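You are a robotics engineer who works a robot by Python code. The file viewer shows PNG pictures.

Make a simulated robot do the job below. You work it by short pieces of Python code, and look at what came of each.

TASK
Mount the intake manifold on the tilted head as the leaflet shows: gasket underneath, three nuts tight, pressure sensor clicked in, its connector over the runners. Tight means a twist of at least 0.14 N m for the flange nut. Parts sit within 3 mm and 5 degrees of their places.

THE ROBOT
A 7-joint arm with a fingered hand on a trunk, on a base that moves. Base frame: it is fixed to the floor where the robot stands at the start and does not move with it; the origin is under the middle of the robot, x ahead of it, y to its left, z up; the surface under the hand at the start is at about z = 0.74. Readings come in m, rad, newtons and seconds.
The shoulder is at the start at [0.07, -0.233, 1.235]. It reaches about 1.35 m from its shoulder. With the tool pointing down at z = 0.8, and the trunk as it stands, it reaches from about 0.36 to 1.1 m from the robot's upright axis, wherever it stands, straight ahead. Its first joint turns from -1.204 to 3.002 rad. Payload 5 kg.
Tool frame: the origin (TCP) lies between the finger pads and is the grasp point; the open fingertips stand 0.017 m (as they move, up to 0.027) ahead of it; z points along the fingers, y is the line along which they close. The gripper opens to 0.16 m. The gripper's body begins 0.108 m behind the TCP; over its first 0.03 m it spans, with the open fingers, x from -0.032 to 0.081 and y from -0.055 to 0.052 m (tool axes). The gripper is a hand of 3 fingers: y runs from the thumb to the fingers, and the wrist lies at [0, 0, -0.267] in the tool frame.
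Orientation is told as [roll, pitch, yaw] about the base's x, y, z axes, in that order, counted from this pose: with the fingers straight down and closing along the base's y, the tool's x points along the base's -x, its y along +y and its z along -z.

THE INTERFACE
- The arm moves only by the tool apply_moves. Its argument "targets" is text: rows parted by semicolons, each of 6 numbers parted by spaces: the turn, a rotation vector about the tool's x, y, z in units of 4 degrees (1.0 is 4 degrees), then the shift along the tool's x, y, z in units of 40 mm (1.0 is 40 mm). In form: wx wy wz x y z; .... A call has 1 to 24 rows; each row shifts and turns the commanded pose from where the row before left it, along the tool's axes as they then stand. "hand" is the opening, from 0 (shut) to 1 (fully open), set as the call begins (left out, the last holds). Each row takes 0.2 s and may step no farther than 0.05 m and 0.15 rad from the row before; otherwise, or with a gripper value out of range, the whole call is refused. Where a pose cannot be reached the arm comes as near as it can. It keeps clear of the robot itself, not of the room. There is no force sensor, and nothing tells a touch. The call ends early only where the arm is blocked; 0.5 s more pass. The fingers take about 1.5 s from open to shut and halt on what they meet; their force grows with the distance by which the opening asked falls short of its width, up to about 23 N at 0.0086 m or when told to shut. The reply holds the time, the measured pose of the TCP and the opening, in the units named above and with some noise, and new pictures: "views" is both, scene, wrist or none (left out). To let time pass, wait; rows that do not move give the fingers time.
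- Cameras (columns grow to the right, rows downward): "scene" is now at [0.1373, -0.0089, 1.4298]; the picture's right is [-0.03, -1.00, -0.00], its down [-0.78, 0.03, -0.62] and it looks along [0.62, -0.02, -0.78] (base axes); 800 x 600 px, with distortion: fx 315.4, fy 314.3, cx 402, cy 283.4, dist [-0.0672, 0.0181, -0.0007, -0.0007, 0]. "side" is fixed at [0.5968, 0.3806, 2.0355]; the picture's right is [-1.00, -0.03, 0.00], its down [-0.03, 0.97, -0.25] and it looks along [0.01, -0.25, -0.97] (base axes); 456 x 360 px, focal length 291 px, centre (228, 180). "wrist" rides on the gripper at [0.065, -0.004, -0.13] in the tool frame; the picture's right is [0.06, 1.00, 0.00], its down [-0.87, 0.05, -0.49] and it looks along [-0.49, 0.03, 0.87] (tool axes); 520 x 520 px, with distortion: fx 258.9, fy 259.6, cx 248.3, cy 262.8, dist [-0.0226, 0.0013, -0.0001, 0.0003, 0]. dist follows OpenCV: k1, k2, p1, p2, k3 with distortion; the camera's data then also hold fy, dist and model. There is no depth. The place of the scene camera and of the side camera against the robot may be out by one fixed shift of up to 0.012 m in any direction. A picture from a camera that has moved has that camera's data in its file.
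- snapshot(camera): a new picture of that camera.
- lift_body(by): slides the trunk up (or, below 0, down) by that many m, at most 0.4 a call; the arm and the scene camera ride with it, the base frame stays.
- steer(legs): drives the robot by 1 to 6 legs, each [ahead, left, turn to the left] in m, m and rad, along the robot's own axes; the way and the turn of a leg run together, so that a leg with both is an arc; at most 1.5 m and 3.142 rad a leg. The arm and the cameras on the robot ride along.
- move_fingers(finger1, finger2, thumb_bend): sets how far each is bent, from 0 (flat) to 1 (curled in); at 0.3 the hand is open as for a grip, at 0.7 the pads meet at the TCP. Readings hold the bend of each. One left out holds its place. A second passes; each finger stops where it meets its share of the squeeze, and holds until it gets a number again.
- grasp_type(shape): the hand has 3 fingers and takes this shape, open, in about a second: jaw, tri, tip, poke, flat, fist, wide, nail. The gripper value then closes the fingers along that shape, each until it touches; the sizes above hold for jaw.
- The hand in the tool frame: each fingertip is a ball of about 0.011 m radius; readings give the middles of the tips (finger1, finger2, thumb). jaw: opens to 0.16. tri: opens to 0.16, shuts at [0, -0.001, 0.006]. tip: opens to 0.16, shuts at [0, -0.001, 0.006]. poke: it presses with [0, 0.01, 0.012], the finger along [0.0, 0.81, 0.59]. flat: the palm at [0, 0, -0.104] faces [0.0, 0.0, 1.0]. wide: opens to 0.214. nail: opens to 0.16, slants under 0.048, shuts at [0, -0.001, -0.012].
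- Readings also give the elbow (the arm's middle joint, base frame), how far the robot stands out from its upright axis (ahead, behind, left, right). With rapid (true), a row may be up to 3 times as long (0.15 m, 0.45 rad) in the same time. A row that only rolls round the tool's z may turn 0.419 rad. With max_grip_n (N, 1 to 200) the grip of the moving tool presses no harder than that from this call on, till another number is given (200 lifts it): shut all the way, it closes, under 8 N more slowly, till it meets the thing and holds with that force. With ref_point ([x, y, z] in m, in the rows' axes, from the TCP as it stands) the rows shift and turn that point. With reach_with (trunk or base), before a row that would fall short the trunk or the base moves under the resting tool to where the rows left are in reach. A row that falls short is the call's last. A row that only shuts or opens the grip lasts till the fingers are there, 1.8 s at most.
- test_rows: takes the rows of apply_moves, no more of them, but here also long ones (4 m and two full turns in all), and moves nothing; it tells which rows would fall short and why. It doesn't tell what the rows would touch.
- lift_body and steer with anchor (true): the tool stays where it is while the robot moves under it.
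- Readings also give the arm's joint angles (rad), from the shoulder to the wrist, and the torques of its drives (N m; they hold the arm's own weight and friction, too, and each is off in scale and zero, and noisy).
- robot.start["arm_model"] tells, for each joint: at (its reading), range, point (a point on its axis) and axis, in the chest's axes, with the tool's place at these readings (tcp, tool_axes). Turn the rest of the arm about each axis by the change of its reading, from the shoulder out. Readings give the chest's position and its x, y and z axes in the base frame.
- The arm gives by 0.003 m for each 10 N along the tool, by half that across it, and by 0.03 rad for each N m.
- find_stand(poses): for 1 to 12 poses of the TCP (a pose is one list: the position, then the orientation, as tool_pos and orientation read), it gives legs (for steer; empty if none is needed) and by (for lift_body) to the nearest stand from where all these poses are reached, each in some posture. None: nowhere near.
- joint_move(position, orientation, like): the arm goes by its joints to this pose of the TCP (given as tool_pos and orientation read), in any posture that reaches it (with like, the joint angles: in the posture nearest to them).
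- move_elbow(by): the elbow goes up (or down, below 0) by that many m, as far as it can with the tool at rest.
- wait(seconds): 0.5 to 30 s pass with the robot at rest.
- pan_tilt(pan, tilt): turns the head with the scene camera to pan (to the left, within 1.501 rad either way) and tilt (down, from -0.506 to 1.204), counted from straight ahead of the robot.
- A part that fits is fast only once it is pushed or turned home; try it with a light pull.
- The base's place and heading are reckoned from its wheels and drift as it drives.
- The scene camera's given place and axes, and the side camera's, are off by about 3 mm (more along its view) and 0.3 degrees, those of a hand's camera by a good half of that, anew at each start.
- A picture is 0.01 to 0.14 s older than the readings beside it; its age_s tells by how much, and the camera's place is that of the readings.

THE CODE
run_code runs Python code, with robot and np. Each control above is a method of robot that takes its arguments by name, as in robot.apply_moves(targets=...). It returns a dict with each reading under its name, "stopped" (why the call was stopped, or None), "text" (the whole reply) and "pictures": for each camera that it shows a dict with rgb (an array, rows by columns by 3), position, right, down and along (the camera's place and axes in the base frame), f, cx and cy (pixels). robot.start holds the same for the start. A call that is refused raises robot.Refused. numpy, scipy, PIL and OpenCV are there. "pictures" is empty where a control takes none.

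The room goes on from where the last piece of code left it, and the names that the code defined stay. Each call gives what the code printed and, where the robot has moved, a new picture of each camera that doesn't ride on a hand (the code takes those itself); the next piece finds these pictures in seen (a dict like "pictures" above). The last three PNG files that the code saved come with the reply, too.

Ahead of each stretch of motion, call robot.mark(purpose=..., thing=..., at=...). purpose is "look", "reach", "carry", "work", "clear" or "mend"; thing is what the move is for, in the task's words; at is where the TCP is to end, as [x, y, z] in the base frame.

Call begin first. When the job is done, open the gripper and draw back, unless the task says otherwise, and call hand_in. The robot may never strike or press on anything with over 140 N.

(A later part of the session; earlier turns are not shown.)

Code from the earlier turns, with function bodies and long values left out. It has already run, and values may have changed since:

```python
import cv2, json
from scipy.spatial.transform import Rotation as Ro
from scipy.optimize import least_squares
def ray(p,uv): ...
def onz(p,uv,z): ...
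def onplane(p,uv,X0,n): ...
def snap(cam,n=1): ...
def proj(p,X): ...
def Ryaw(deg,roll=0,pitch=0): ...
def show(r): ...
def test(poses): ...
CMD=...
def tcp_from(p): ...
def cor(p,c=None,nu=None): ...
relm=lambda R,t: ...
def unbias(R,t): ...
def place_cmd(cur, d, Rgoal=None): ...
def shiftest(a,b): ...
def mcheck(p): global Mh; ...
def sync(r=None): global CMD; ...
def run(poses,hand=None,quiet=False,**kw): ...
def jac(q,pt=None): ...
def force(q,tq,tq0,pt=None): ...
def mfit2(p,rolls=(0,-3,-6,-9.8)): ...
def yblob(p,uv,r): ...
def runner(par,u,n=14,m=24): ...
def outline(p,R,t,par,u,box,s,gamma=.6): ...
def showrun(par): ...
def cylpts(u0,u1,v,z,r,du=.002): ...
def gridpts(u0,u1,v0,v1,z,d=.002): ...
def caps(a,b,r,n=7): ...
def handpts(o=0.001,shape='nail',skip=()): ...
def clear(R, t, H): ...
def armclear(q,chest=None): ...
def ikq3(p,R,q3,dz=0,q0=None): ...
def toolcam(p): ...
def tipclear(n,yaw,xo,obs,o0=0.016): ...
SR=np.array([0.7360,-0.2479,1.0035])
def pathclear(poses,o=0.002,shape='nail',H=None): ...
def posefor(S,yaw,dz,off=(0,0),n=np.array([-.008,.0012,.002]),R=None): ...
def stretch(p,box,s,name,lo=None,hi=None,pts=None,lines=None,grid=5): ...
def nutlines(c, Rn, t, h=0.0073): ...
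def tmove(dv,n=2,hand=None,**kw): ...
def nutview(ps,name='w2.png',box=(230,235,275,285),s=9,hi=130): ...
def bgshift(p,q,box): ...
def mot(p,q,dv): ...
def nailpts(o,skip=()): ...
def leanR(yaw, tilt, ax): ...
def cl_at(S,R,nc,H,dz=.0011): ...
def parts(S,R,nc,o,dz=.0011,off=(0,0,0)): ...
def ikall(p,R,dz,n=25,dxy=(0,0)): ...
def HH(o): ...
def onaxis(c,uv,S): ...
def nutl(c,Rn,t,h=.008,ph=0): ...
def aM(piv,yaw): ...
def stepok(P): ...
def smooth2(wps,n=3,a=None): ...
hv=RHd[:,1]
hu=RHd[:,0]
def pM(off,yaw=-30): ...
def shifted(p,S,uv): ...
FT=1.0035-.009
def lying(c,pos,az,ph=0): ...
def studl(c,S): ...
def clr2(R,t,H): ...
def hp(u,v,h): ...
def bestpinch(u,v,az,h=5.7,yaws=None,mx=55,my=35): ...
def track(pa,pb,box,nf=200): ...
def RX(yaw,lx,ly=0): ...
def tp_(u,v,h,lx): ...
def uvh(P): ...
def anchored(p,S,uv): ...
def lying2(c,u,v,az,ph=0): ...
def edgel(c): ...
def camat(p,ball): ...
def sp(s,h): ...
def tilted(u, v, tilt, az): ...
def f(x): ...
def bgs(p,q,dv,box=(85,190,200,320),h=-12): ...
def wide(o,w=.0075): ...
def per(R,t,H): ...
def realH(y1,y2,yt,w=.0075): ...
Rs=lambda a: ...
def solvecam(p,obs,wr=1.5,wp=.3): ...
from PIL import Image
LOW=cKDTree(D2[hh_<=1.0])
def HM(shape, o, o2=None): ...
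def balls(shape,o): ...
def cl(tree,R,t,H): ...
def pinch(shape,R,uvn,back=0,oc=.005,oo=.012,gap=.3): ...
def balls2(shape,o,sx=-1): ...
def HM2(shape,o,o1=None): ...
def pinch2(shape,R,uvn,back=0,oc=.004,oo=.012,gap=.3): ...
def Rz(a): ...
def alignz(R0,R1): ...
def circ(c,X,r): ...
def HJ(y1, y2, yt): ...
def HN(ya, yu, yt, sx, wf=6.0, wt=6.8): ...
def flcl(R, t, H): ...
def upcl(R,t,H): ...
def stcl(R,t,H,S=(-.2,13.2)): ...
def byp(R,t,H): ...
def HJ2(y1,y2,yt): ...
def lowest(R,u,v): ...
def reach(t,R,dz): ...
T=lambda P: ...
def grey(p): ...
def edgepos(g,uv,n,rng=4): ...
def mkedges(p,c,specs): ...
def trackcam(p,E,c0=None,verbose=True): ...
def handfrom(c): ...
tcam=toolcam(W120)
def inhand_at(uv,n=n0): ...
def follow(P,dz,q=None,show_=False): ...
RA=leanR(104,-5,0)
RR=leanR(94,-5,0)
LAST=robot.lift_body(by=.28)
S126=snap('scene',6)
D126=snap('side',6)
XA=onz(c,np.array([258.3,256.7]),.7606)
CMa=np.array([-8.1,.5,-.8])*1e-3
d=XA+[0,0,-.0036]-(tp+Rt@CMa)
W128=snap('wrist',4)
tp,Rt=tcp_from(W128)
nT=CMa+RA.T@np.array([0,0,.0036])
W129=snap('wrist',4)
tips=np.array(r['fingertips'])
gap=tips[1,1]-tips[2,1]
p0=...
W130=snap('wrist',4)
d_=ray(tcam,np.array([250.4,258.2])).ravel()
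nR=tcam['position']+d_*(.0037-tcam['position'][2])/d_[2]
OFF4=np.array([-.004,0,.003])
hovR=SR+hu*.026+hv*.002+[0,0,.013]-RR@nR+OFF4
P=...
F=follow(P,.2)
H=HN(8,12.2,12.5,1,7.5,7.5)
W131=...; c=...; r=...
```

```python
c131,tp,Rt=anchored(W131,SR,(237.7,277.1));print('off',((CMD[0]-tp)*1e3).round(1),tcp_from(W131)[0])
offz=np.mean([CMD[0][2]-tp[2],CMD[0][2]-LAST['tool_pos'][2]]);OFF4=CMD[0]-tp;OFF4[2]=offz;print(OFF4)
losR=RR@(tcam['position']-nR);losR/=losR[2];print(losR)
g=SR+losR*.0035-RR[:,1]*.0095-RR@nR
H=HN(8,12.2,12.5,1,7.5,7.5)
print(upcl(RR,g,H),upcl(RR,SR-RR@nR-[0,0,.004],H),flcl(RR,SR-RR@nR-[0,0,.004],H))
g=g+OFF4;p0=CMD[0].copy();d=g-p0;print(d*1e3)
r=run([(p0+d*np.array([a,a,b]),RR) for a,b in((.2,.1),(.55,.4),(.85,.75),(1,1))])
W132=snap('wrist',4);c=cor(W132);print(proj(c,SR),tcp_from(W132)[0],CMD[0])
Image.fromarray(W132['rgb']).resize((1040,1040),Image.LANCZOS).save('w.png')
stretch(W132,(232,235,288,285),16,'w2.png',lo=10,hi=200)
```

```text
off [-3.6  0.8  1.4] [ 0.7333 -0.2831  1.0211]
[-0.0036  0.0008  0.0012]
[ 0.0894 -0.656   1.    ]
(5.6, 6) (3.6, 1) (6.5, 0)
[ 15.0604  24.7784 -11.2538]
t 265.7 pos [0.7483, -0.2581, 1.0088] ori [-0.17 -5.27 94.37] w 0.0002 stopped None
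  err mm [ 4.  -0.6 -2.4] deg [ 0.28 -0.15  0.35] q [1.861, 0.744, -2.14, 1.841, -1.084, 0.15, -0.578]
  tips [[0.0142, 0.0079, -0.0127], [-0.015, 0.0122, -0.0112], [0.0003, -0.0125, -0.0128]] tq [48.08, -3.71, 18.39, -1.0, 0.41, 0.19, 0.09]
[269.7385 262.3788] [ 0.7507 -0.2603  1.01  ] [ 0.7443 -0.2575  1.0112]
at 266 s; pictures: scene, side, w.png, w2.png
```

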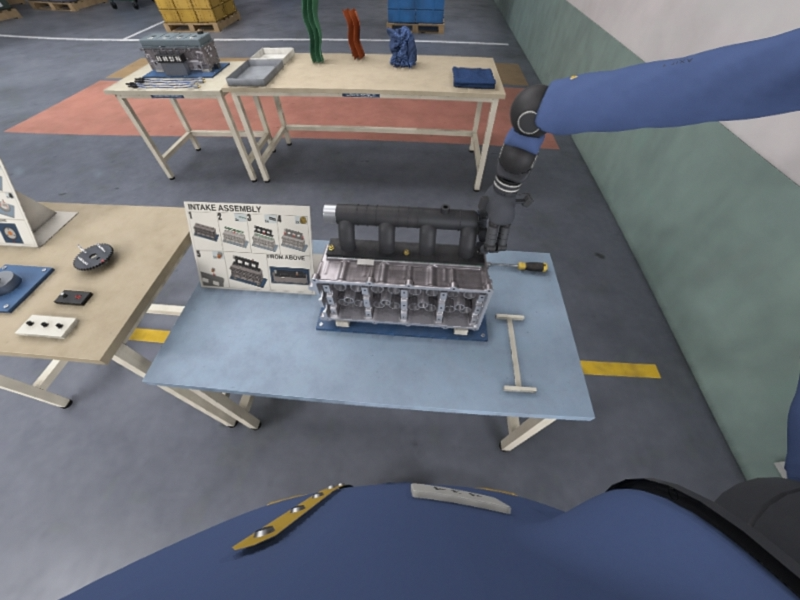

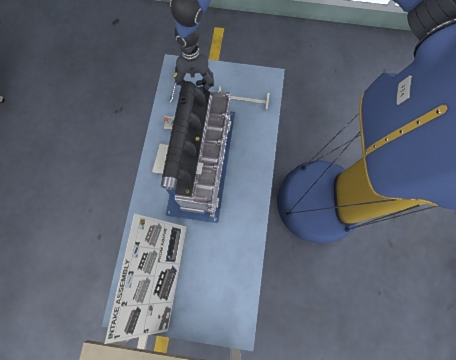

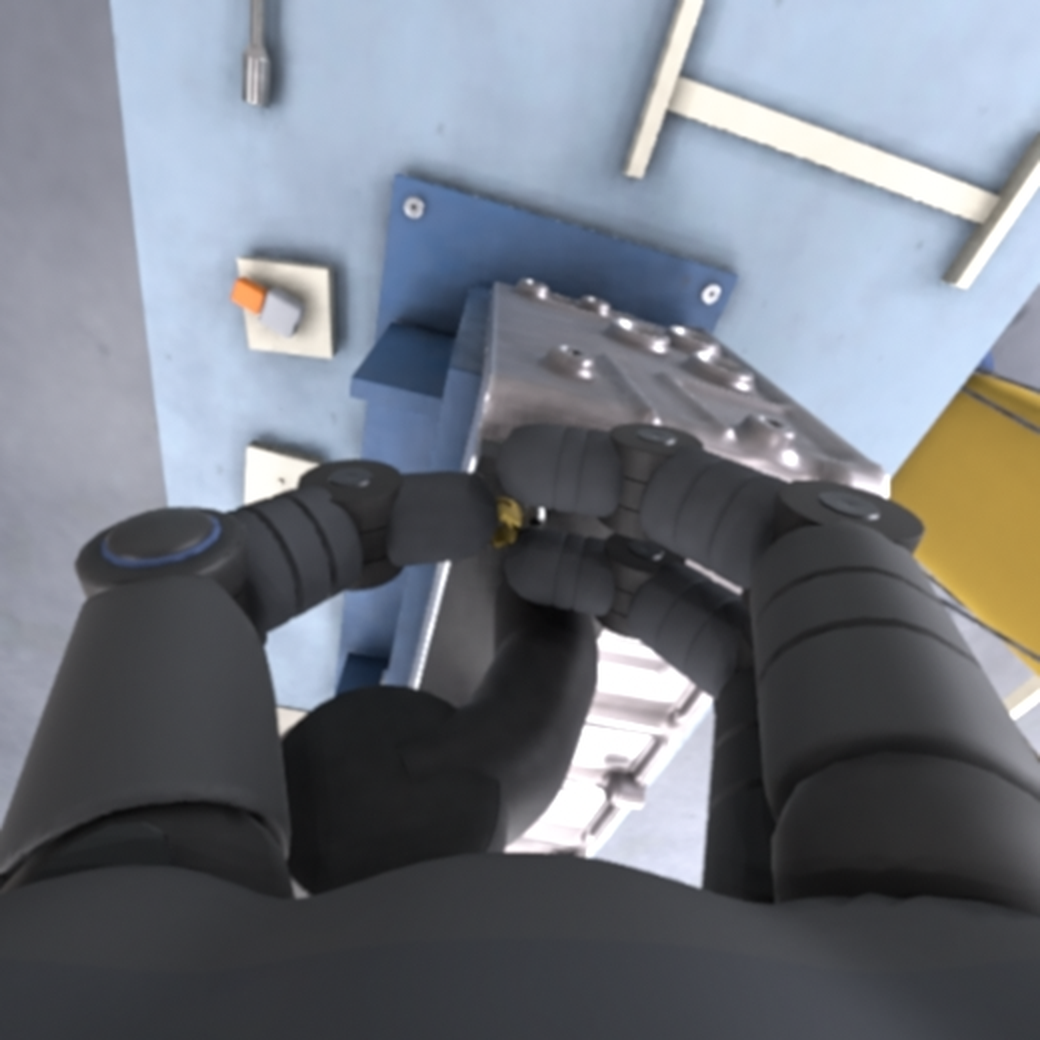

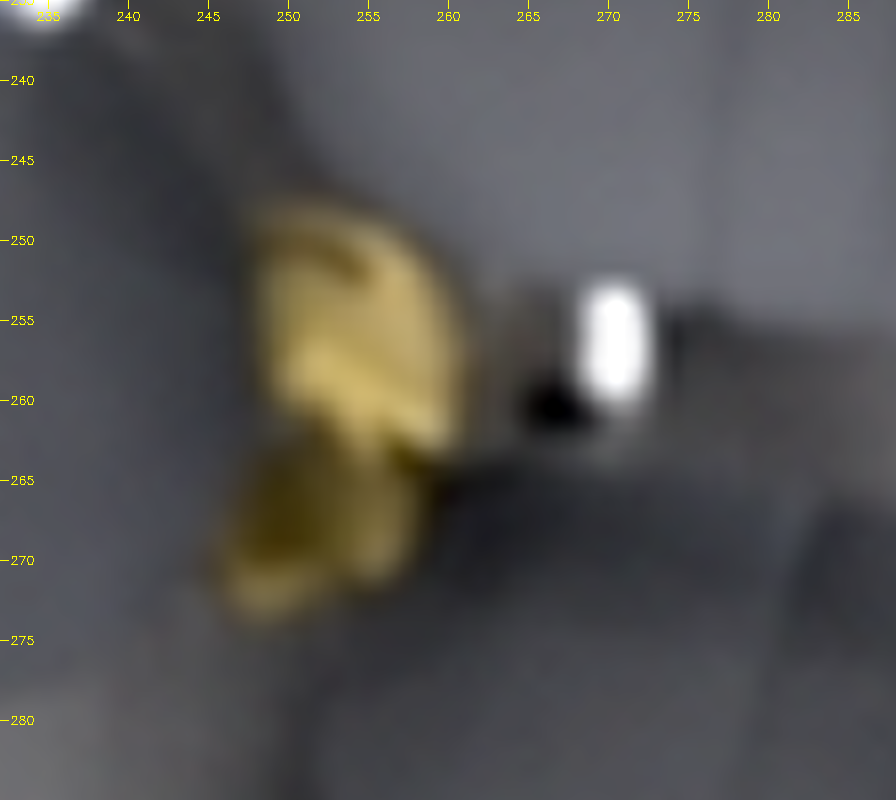

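```python
def g8(p): return cv2.cvtColor(p['rgb'],cv2.COLOR_RGB2GRAY)
def klt(pa,pb,U,U2):
    A,B=g8(pa).astype(np.float32),g8(pb).astype(np.float32)
    f=lambda I:np.clip((I-cv2.GaussianBlur(I,(0,0),6))*1.5+128,0,255).astype(np.uint8)
    A,B=f(A),f(B);U=U.astype(np.float32).reshape(-1,1,2);V=U2.astype(np.float32).reshape(-1,1,2).copy()
    kw=dict(winSize=(13,13),maxLevel=1,criteria=(3,50,.001),flags=cv2.OPTFLOW_USE_INITIAL_FLOW)
    V,st,_=cv2.calcOpticalFlowPyrLK(A,B,U,V,**kw);U3,st2,_=cv2.calcOpticalFlowPyrLK(B,A,V,U.copy(),**kw)
    ok=(st[:,0]>0)&(st2[:,0]>0)&(np.linalg.norm((U3-U)[:,0],axis=1)<.3);return V[:,0].astype(float),ok
def adj(c0,x):
    c=dict(c0);c['position']=c0['position']+x[:3]*1e-3
    R2=np.array([c0['right'],c0['down'],c0['along']])@Ro.from_rotvec(np.radians(x[3:6])).as_matrix().T
    c['right'],c['down'],c['along']=R2;return c
c132,tp132,Rt132=anchored(W132,SR,(267.6,260.3));print('off',((CMD[0]-tp132)*1e3).round(1))
mask=np.zeros((520,520),np.uint8);mask[8:204,70:510]=255;mask[315:425,300:350]=255;mask[170:,440:]=0
U=cv2.goodFeaturesToTrack(g8(W132),90,.01,7,mask=mask)[:,0].astype(float)
def guess(c,uv):
    X=onz(c,uv,.752);Y=onplane(c,uv,hp(222,0,0),hu).ravel()
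    if uv[1]>300: return onz(c,uv,FT-.03)
    a=uvh(Y);return Y if (uv[1]>140+(uv[0]-245)*.25 and 243<uv[0]<440 and a[2]>-235) else X
X0=np.array([guess(c132,u) for u in U])
V,ok=klt(W132,W131,U,proj(c131,X0));print(ok.sum(),len(U))
C2=c132['position'];Dv=X0-C2;Uo,Vo,Dv=U[ok],V[ok],Dv[ok]
def res_(x):
    c=adj(c131,x[:6]);X=C2+Dv*(1+x[6:,None]*.01)
    return np.r_[((proj(c,X)-Vo)/.25).ravel(),x[6:]/3,x[:3]/.7,x[3:6]/.1,(proj(c,SR)-[237.7,277.1])/1.5]
s=least_squares(res_,np.zeros(6+ok.sum()),loss='soft_l1');print(s.x[:6].round(2),proj(adj(c131,s.x),SR),np.median(np.abs(s.fun[:2*ok.sum()]))*.25)
good=np.abs(s.fun[:2*ok.sum()].reshape(-1,2)).max(1)<2.5
MAPX=(C2+Dv*(1+s.x[6:,None]*.01))[good];MAPU=Uo[good];print(good.sum())
def pnpcam(p,ref=None,X=None,Uref=None):
    ref=W132 if ref is None else ref;X=MAPX if X is None else X;Uref=MAPU if Uref is None else Uref
    c0=cor(p);V,ok=klt(ref,p,Uref,proj(c0,X))
    s=least_squares(lambda x:np.r_[((proj(adj(c0,x),X[ok])-V[ok])/.2).ravel(),x[:3]/2,x[3:]/.15],np.zeros(6),loss='soft_l1')
    print('pnp',s.x.round(2),ok.sum(),np.median(np.abs(s.fun[:-6])).round(2)*.2);return adj(c0,s.x)
stretch(W132,(0,0,520,440),2.5,'w.png',lo=0,hi=255,pts=MAPU,grid=50)
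d_=ray(tcam,np.array([250.5,257.5])).ravel();nR=tcam['position']+d_*(.0041-tcam['position'][2])/d_[2];print(nR*1e3)
print('nut bottom rel stud',uvh(tp132+Rt132@nR)-uvh(SR))
```

```text
off [-4.8  1.5  1.2]
63 90
[-1.66 -3.42  1.13  0.16 -0.18  0.06] [235.461  279.0311] 0.13269826037966936
53
[-8.3595  1.5392  4.1   ]
nut bottom rel stud [  1.3 -11.1   3.1]
at 266 s; pictures: w.png
```

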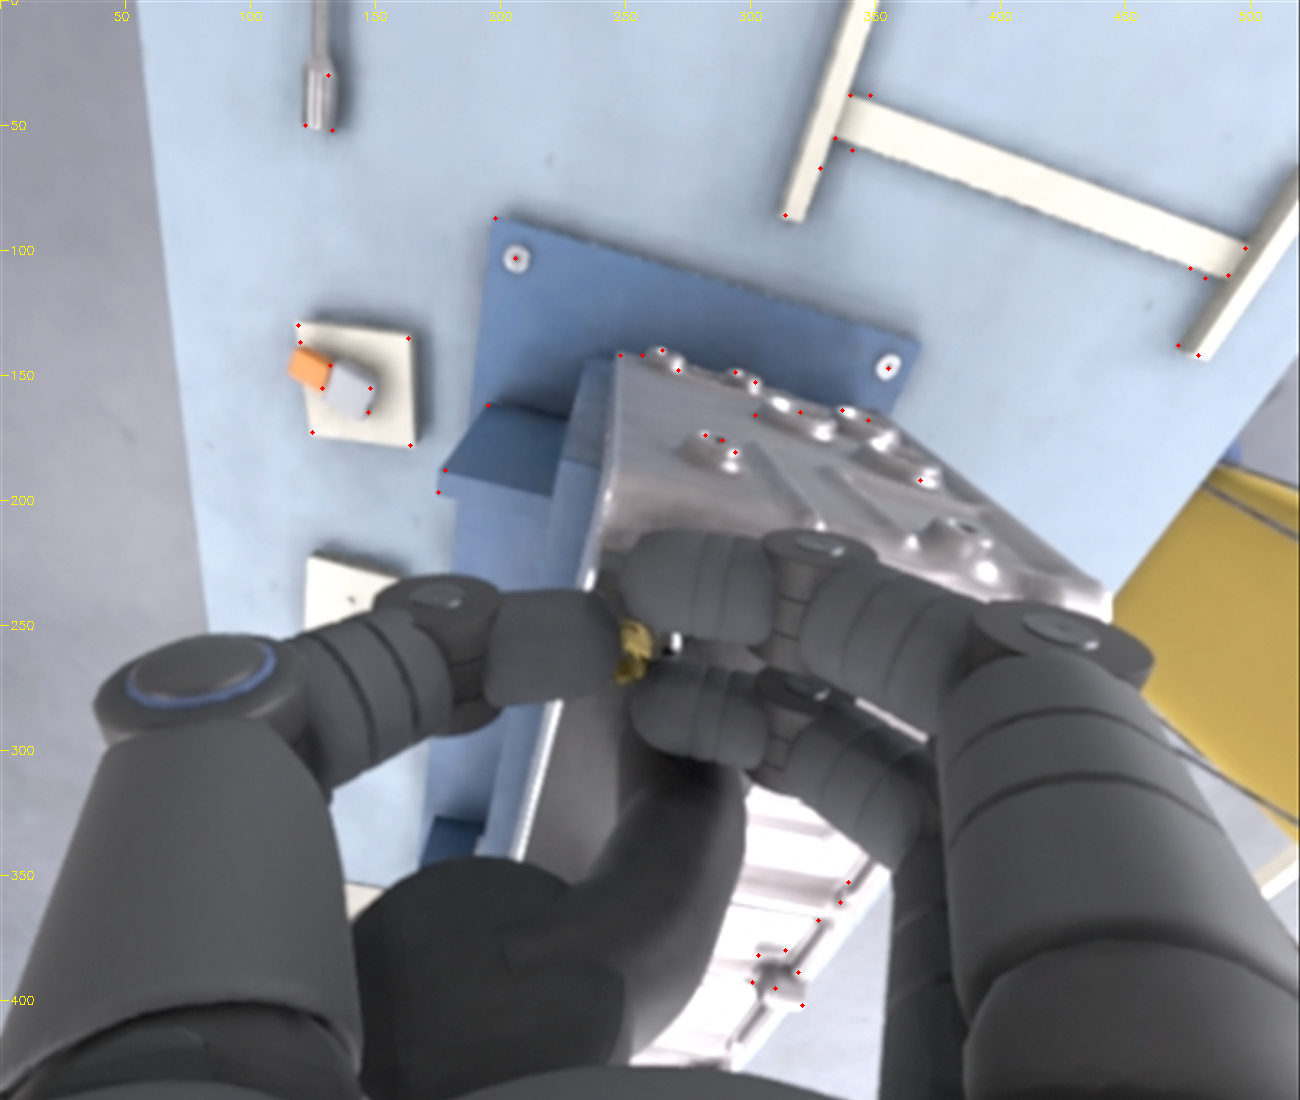

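```python
def res_(x):
    c=adj(c131,x[:6]);X=C2+Dv*(1+x[6:,None]*.01)
    e=((proj(c,X)-Vo)/.25).ravel();e=np.sign(e)*np.sqrt(2*(np.sqrt(1+e*e)-1))
    return np.r_[e,x[6:]/25,x[:3]/.4,x[3:6]/.06,(proj(c,SR)-[237.7,277.1])/.7]
s=least_squares(res_,np.zeros(6+len(Uo)));print(s.x[:6].round(2),proj(adj(c131,s.x),SR),np.median(np.abs(s.fun[:2*len(Uo)]))*.25)
good=np.abs(s.fun[:2*len(Uo)].reshape(-1,2)).max(1)<1.8
MAPX=(C2+Dv*(1+s.x[6:,None]*.01))[good];MAPU=Uo[good];print(good.sum())
for u,X in zip(MAPU,MAPX):
    if X[2]<.8: print(u,X[2].round(3),end='; ')
Nw=tp132+Rt132@nR
d=SR+losR*.0015-Nw;print(d*1e3)
p0=CMD[0].copy()
r=run([(p0+d*np.array([a,a,b]),RR) for a,b in((.35,.1),(.8,.5),(1,1))])
W133=snap('wrist',4);c133=pnpcam(W133);tp,Rt=handfrom(c133);print(proj(c133,SR),uvh(tp+Rt@nR)-uvh(SR))
Image.fromarray(np.hstack([stretch(p,(232,238,276,282),18,None,lo=10,hi=180,pts=[proj(c,SR)]) for p,c in((W132,c132),(W133,c133))])).save('w2.png')
```

```text
[ 0.3  -0.53  0.61 -0.03 -0.08  0.05] [238.1897 277.3739] 0.10770601008567986
54
[355. 147.] 0.771; [334.  55.] 0.757; [206. 103.] 0.762; [340.  38.] 0.759; [314.  86.] 0.766; [164. 178.] 0.762; [163. 135.] 0.765; [147. 165.] 0.762; [479. 142.] 0.768; [119. 130.] 0.763; [132. 146.] 0.778; [122.  50.] 0.764; [120. 137.] 0.764; [131.  30.] 0.773; [498.  99.] 0.767; [129. 155.] 0.768; [125. 173.] 0.755; [491. 110.] 0.764; [471. 138.] 0.759; [341.  60.] 0.76; [148. 155.] 0.778; [133.  52.] 0.751; [348.  38.] 0.755; [482. 111.] 0.764; [328.  67.] 0.769; [195. 162.] 0.773; [198.  87.] 0.753; [476. 107.] 0.762; [-10.7632   1.5835  -1.6351]
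t 266.6 pos [0.7376, -0.2561, 1.0071] ori [-0.23 -5.27 94.37] w 0.0003 stopped None
  err mm [ 4.1 -0.2 -2.4] deg [ 0.29 -0.21  0.35] q [1.859, 0.75, -2.138, 1.868, -1.084, 0.136, -0.562]
  tips [[0.0142, 0.0079, -0.0127], [-0.015, 0.0122, -0.0112], [0.0003, -0.0125, -0.0128]] tq [46.89, -4.95, 18.43, -1.9, 0.42, 0.27, 0.07]
pnp [ 0.59 -0.53  0.92 -0.   -0.03  0.13] 53 0.09000000000000001
[252.7458 257.1039] [ 0.1 -1.4  1.2]
at 267 s; pictures: scene, side, w2.png
```

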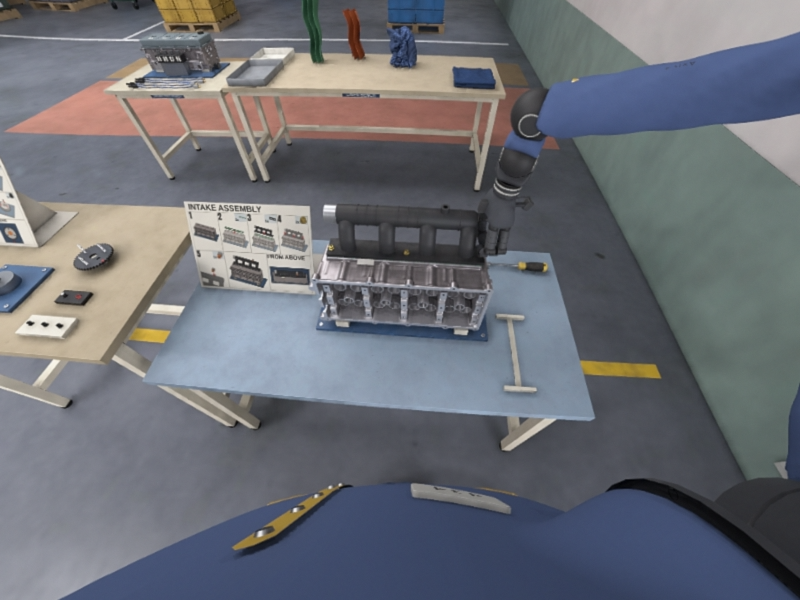

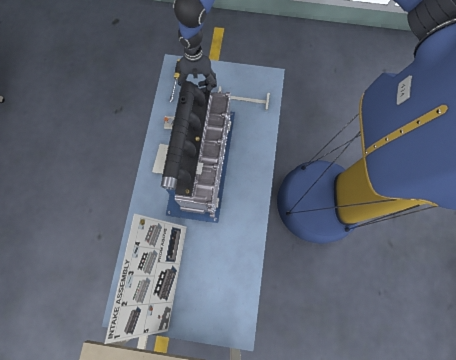

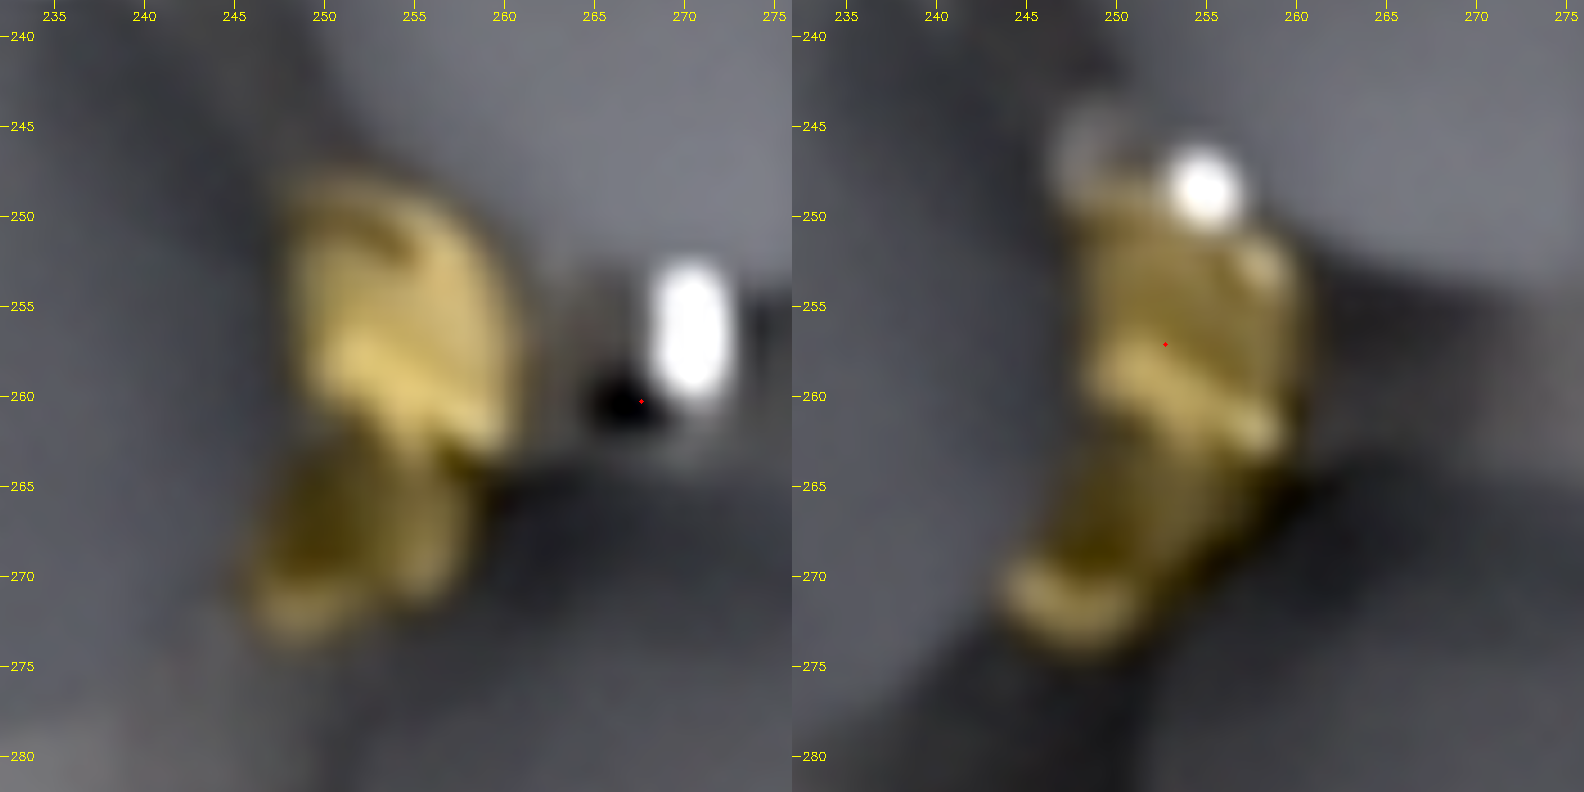

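```python
p0=CMD[0].copy()
r=run([(p0+(hu*a+hv*b+np.array([0,0,c]))*1e-3,RR) for a,b,c in((.3,1.25,-.3),(-.1,1.25,-1.3),(-.3,1.25,-2.2))])
W134=snap('wrist',4);c134=pnpcam(W134);tp,Rt=handfrom(c134);print(proj(c134,SR),uvh(tp+Rt@nR)-uvh(SR))
Image.fromarray(np.hstack([stretch(p,(232,238,276,282),18,None,lo=10,hi=180,pts=[proj(c,SR)]) for p,c in((W133,c133),(W134,c134))])).save('w2.png')
```

```text
t 267.6 pos [0.7376, -0.2561, 1.0058] ori [-0.17 -5.27 94.37] w 0.0003 stopped None
  err mm [ 5.3 -0.6 -1.5] deg [ 0.28 -0.15  0.35] q [1.857, 0.752, -2.138, 1.869, -1.082, 0.133, -0.562]
  tips [[0.0142, 0.0079, -0.0127], [-0.015, 0.0122, -0.0112], [0.0003, -0.0125, -0.0128]] tq [46.54, -5.87, 18.3, -1.05, 0.42, 0.22, 0.0]
pnp [-0.31 -0.37  0.27 -0.05 -0.11  0.07] 53 0.12
[250.1075 258.739 ] [ 0.5  0.1 -0.5]
at 268 s; pictures: scene, side, w2.png
```

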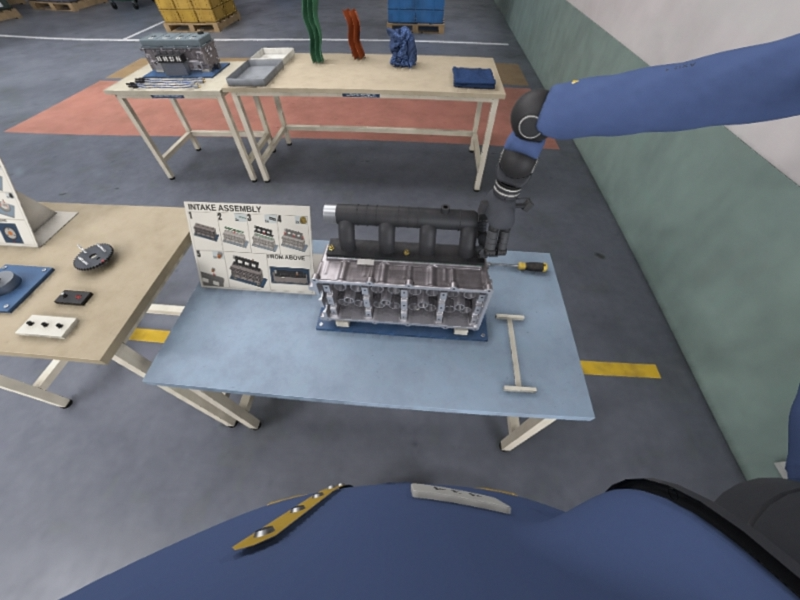

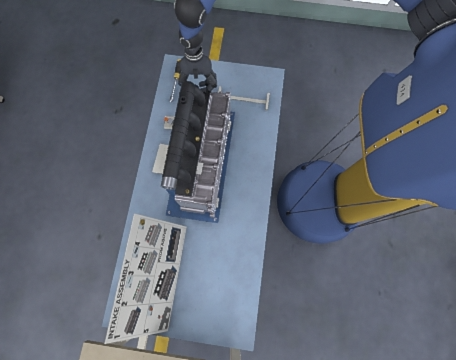

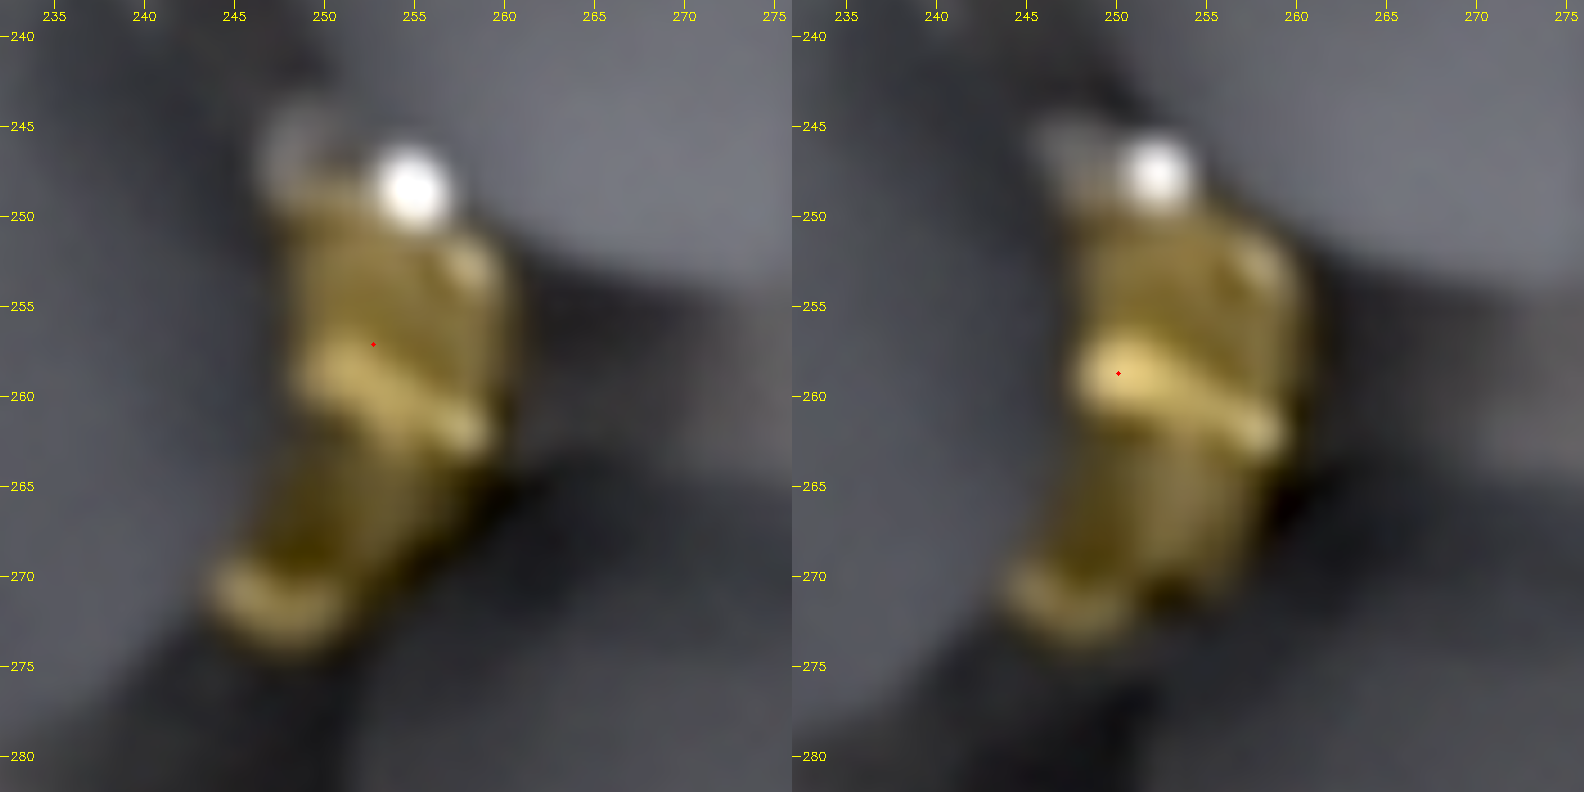

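```python
p0=CMD[0].copy()
robot.mark(purpose='work',thing='nut for the right stud',at=(p0-[0,0,.004]).tolist())
r=run([(p0+(hu*a+hv*b+np.array([0,0,c]))*1e-3,RR) for a,b,c in((-.6,-.2,-.7),(-.7,-.2,-1.8))])
W135=snap('wrist',4);c135=pnpcam(W135);tp,Rt=handfrom(c135);print(proj(c135,SR),uvh(tp+Rt@nR)-uvh(SR))
Image.fromarray(np.hstack([stretch(p,(232,238,276,282),18,None,lo=10,hi=180,pts=[proj(c,SR)]) for p,c in((W134,c134),(W135,c135))])).save('w2.png')
```

```text
t 268.3 pos [0.7371, -0.2562, 1.0035] ori [-0.17 -5.27 94.37] w 0.0003 stopped None
  err mm [ 4.5 -1.4 -2. ] deg [ 0.28 -0.15  0.35] q [1.852, 0.752, -2.138, 1.868, -1.08, 0.131, -0.562]
  tips [[0.0142, 0.0079, -0.0127], [-0.015, 0.0122, -0.0112], [0.0003, -0.0125, -0.0128]] tq [46.51, -4.59, 18.78, -0.97, 0.38, 0.15, 0.02]
pnp [ 0.83  1.18  0.81 -0.05 -0.06  0.1 ] 54 0.11000000000000001
[250.6929 260.5605] [ 0.2 -0.1 -2.9]
at 268 s; pictures: scene, side, w2.png
```

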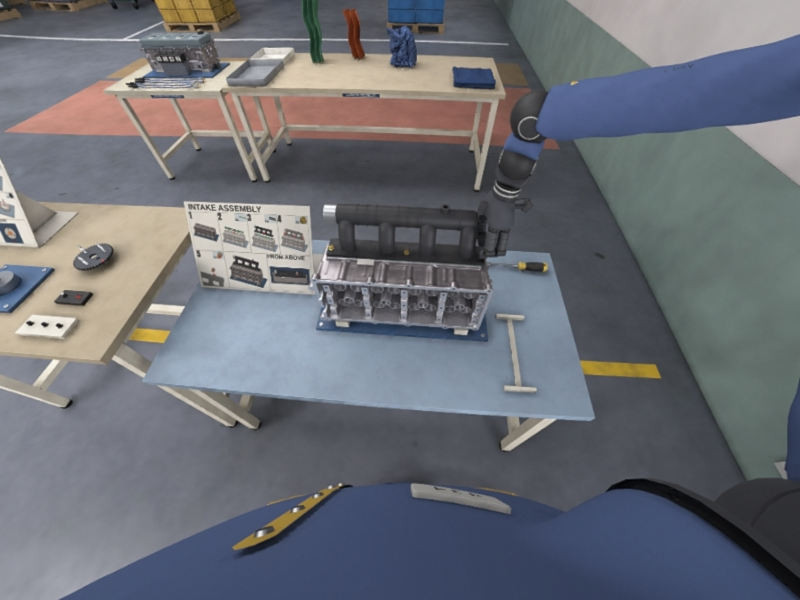

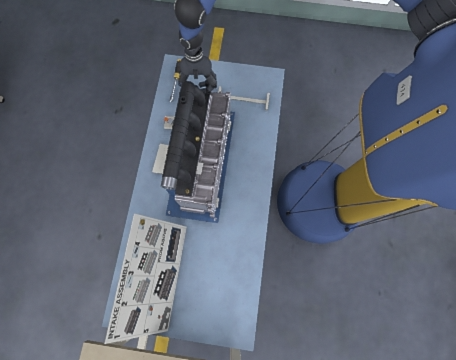

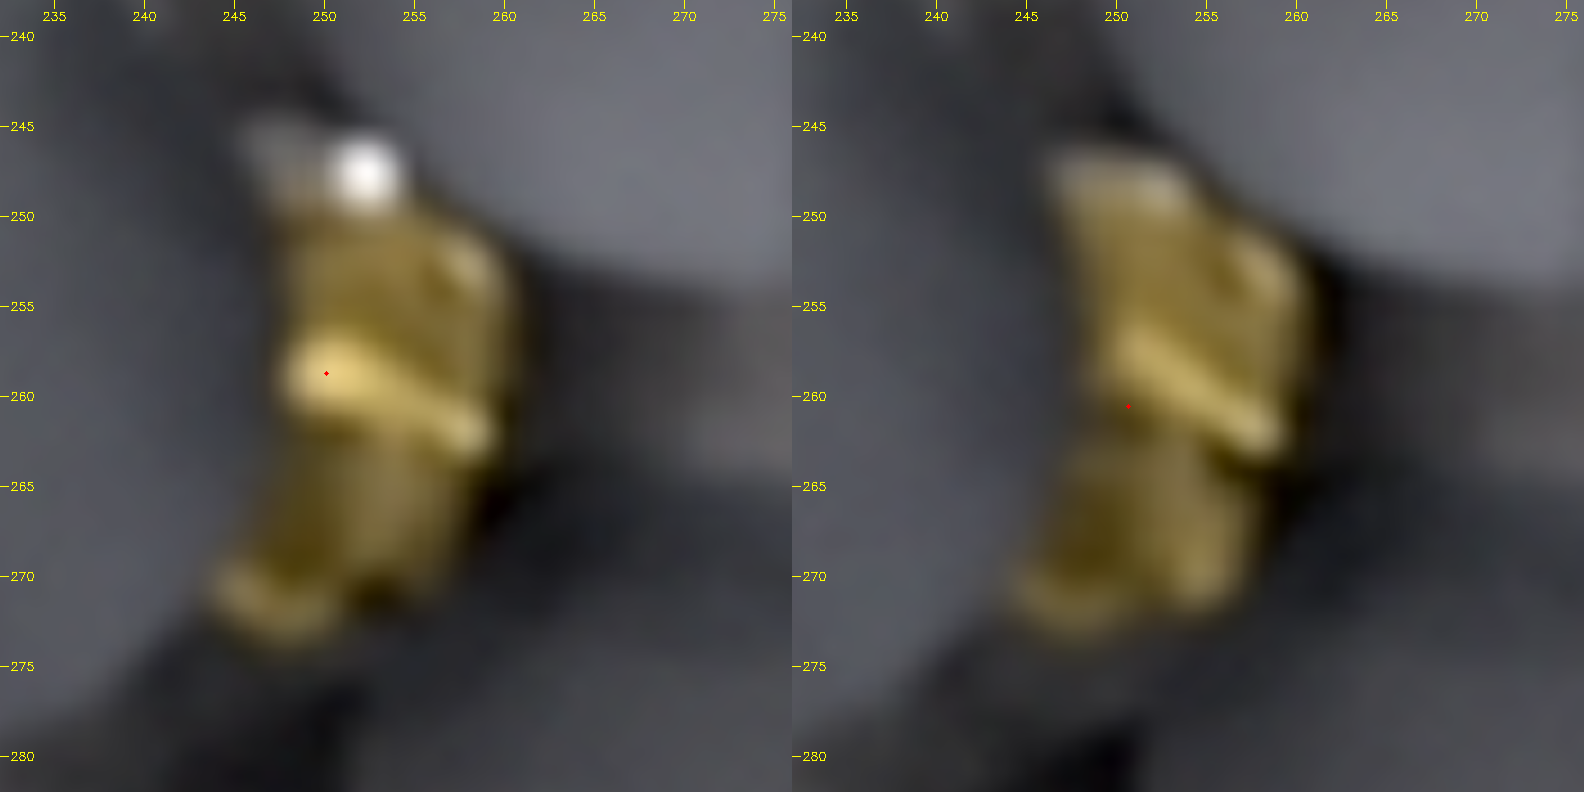

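```python
p0=CMD[0].copy()
r=run([(p0+np.array([0,0,c])*1e-3,RR) for c in(-1,-1.8)])
W136=snap('wrist',4);c136=pnpcam(W136);tp,Rt=handfrom(c136);print(proj(c136,SR),uvh(tp+Rt@nR)-uvh(SR))
Image.fromarray(np.hstack([stretch(p,(232,238,276,282),18,None,lo=10,hi=180,pts=[proj(c,SR)]) for p,c in((W135,c135),(W136,c136))])).save('w2.png')
a=stretch(S126,(485,252,560,280),14,None,lo=10,hi=250);b=stretch(D126,(160,50,200,110),10,None,lo=10,hi=250)
Image.fromarray(a).save('s.png');Image.fromarray(b).save('w.png')
```

```text
t 268.9 pos [0.7367, -0.2559, 1.003] ori [-0.23 -5.27 94.37] w 0.0004 stopped None
  err mm [ 4.1 -1.1 -0.7] deg [ 0.29 -0.21  0.35] q [1.852, 0.752, -2.138, 1.869, -1.08, 0.129, -0.562]
  tips [[0.0142, 0.0079, -0.0127], [-0.015, 0.0122, -0.0112], [0.0003, -0.0125, -0.0128]] tq [45.18, -4.57, 17.84, -1.05, 0.54, 0.3, 0.08]
pnp [ 0.82  1.25  0.89 -0.06 -0.06  0.11] 54 0.146
[250.1639 260.3448] [-0.2  0.3 -3.3]
at 269 s; pictures: scene, side, w2.png, s.png, w.png
```

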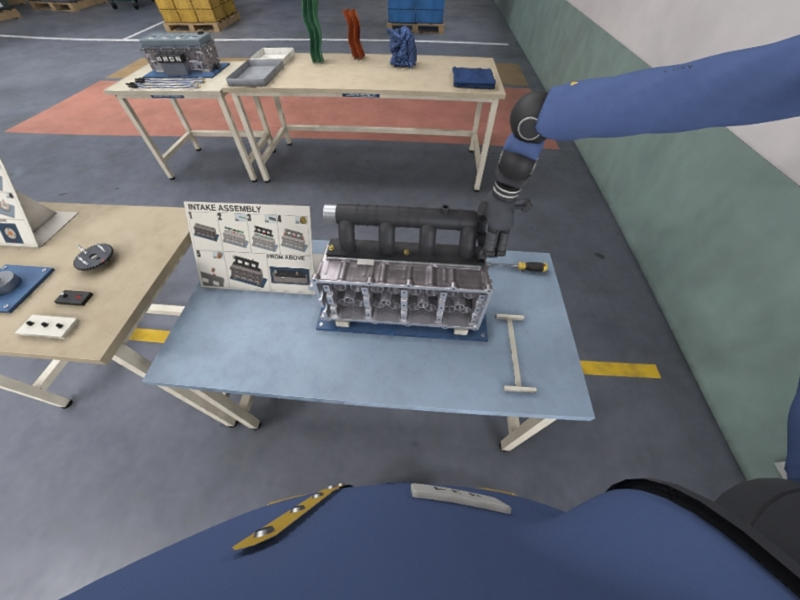

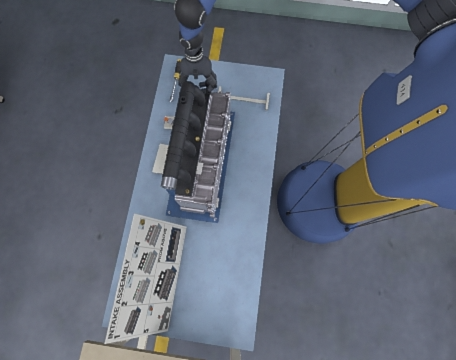

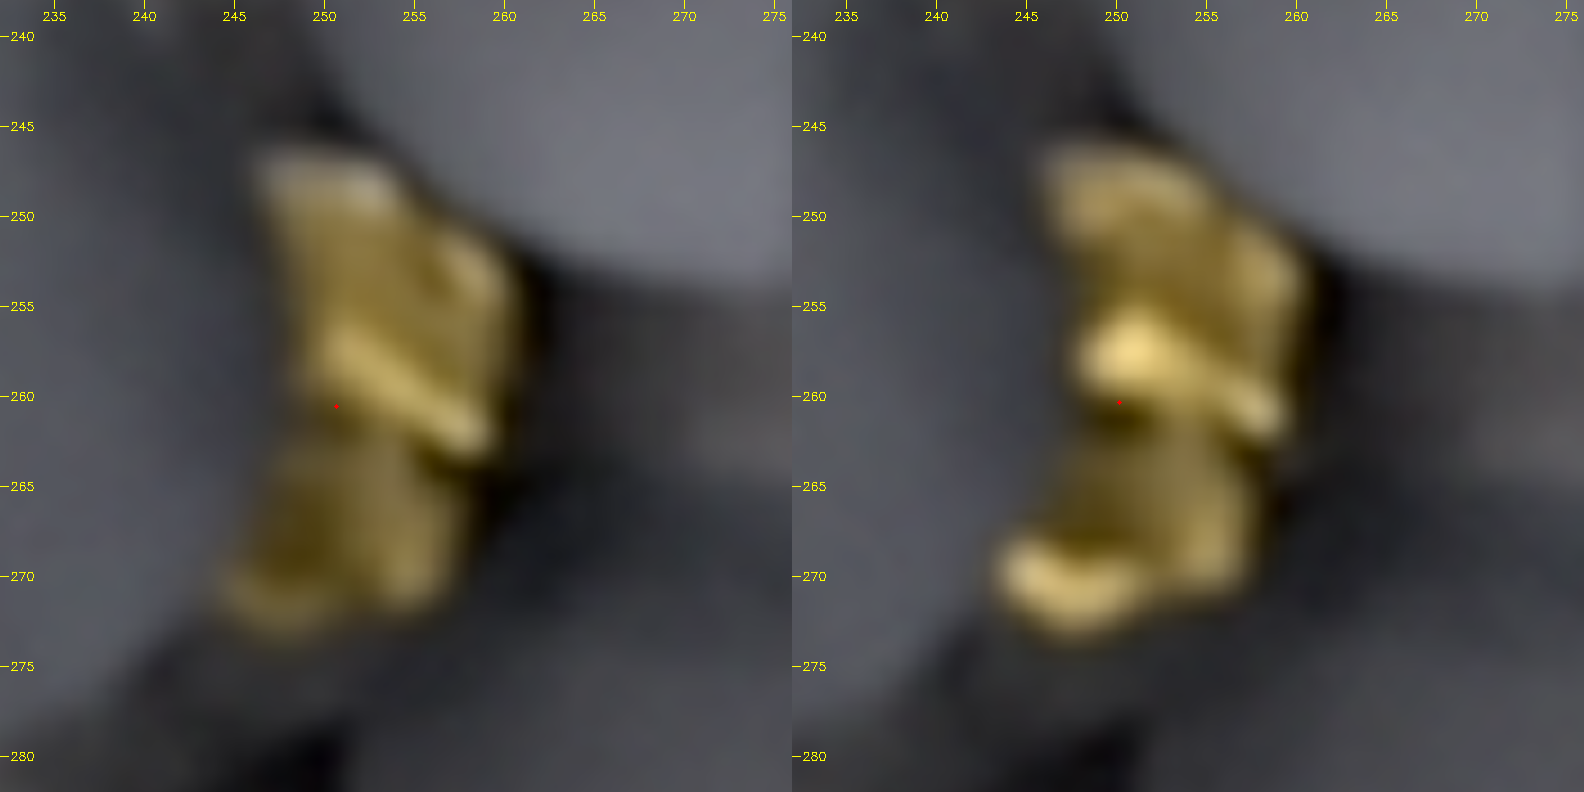

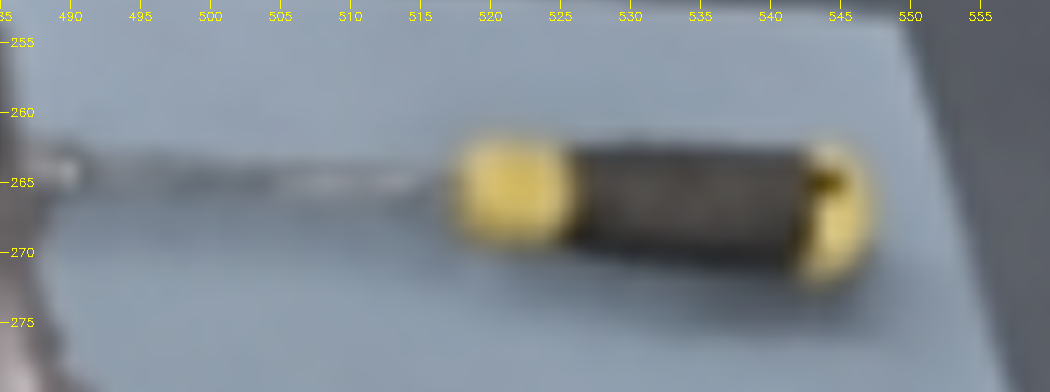

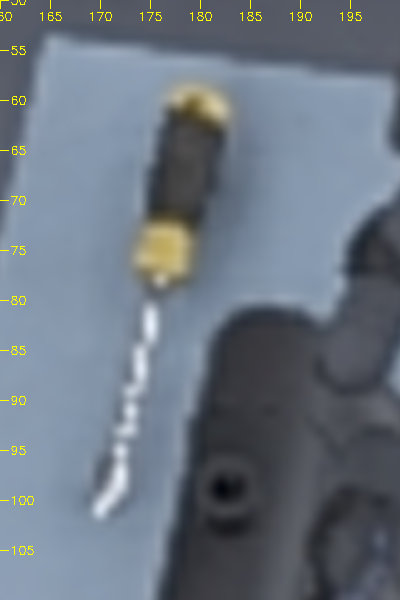

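```python
p0=CMD[0].copy()
robot.mark(purpose='clear',thing='nut on the right stud',at=(p0+hu*.02+[0,0,.02]).tolist())
r=run([(p0,RR),(p0+hu*.0005+[0,0,.003],RR),(p0+hu*.003+[0,0,.012],RR),(p0+hu*.012+[0,0,.022],RR)],hand=.009/.16)
W137=snap('wrist',4)
RD=Ryaw(82)
w=np.array([.865,-.50,.93])
robot.mark(purpose='reach',thing='nut driver',at=w.tolist())
P=smooth2([(p0+hu*.07+[0,0,.03],RR),(w,RD)],8)
H=HN(15,15,16,1,7.5,7.5);print([(upcl(R,p-OFF4,H)[0],round(float(cl(LOW,R,p-OFF4,H)[0]))) for p,R in P])
r=run(P,max_grip_n=200)
LAST=robot.grasp_type(shape='jaw');show(LAST)
W138=snap('wrist',4);S138=snap('scene',4);D138=snap('side',4)
Image.fromarray(W138['rgb']).resize((1040,1040),Image.LANCZOS).save('w.png')
stretch(W137,(225,235,275,290),16,'w2.png',lo=10,hi=200)
stretch(S138,(320,230,500,270),9,'s.png',lo=10,hi=200)
```

```text
t 270.8 pos [0.7359, -0.2665, 1.0235] ori [-0.23 -5.27 94.37] w 0.0085 stopped None
  err mm [ 4.7  0.2 -2.2] deg [ 0.29 -0.21  0.35] q [1.881, 0.771, -2.14, 1.878, -1.096, 0.15, -0.572]
  tips [[0.015, 0.0147, -0.0118], [-0.0149, 0.0151, -0.0112], [-0.0001, -0.0167, -0.0128]] tq [46.68, -6.59, 18.68, -1.43, 0.37, 0.28, 0.05]
[(21.1, 33), (39.5, 40), (68.3, 58), (101.7, 84), (123.9, 110), (143.0, 134), (163.7, 157), (186.3, 179), (206.1, 195), (219.9, 206), (224.8, 210)]
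t 273.4 pos [0.8703, -0.5017, 0.9278] ori [ 0.11 -0.29 82.1 ] w 0.0086 stopped None
  err mm [ 5.3 -1.7 -2.2] deg [0.3  0.07 0.11] q [1.705, 0.784, -2.171, 1.304, -1.1, 0.218, -0.888]
  tips [[0.015, 0.0147, -0.0118], [-0.0149, 0.0151, -0.0112], [-0.0001, -0.0167, -0.0128]] tq [51.88, -2.93, 16.41, -3.35, 0.08, 0.21, 0.12]
t 274.3 pos [0.8705, -0.5007, 0.929] ori [ 0.   -0.29 82.1 ] w 0.1589 stopped None
  err mm [ 5.5 -0.7 -1. ] deg [ 0.28 -0.04  0.1 ] q [1.705, 0.784, -2.171, 1.306, -1.098, 0.215, -0.887]
  tips [[0.015, 0.0887, 0.0067], [-0.0153, 0.0892, 0.0068], [-0.0001, -0.0897, 0.0062]] tq [51.57, -3.07, 16.79, -3.31, 0.05, 0.26, 0.11]
at 274 s; pictures: scene, side, w.png, w2.png, s.png
```

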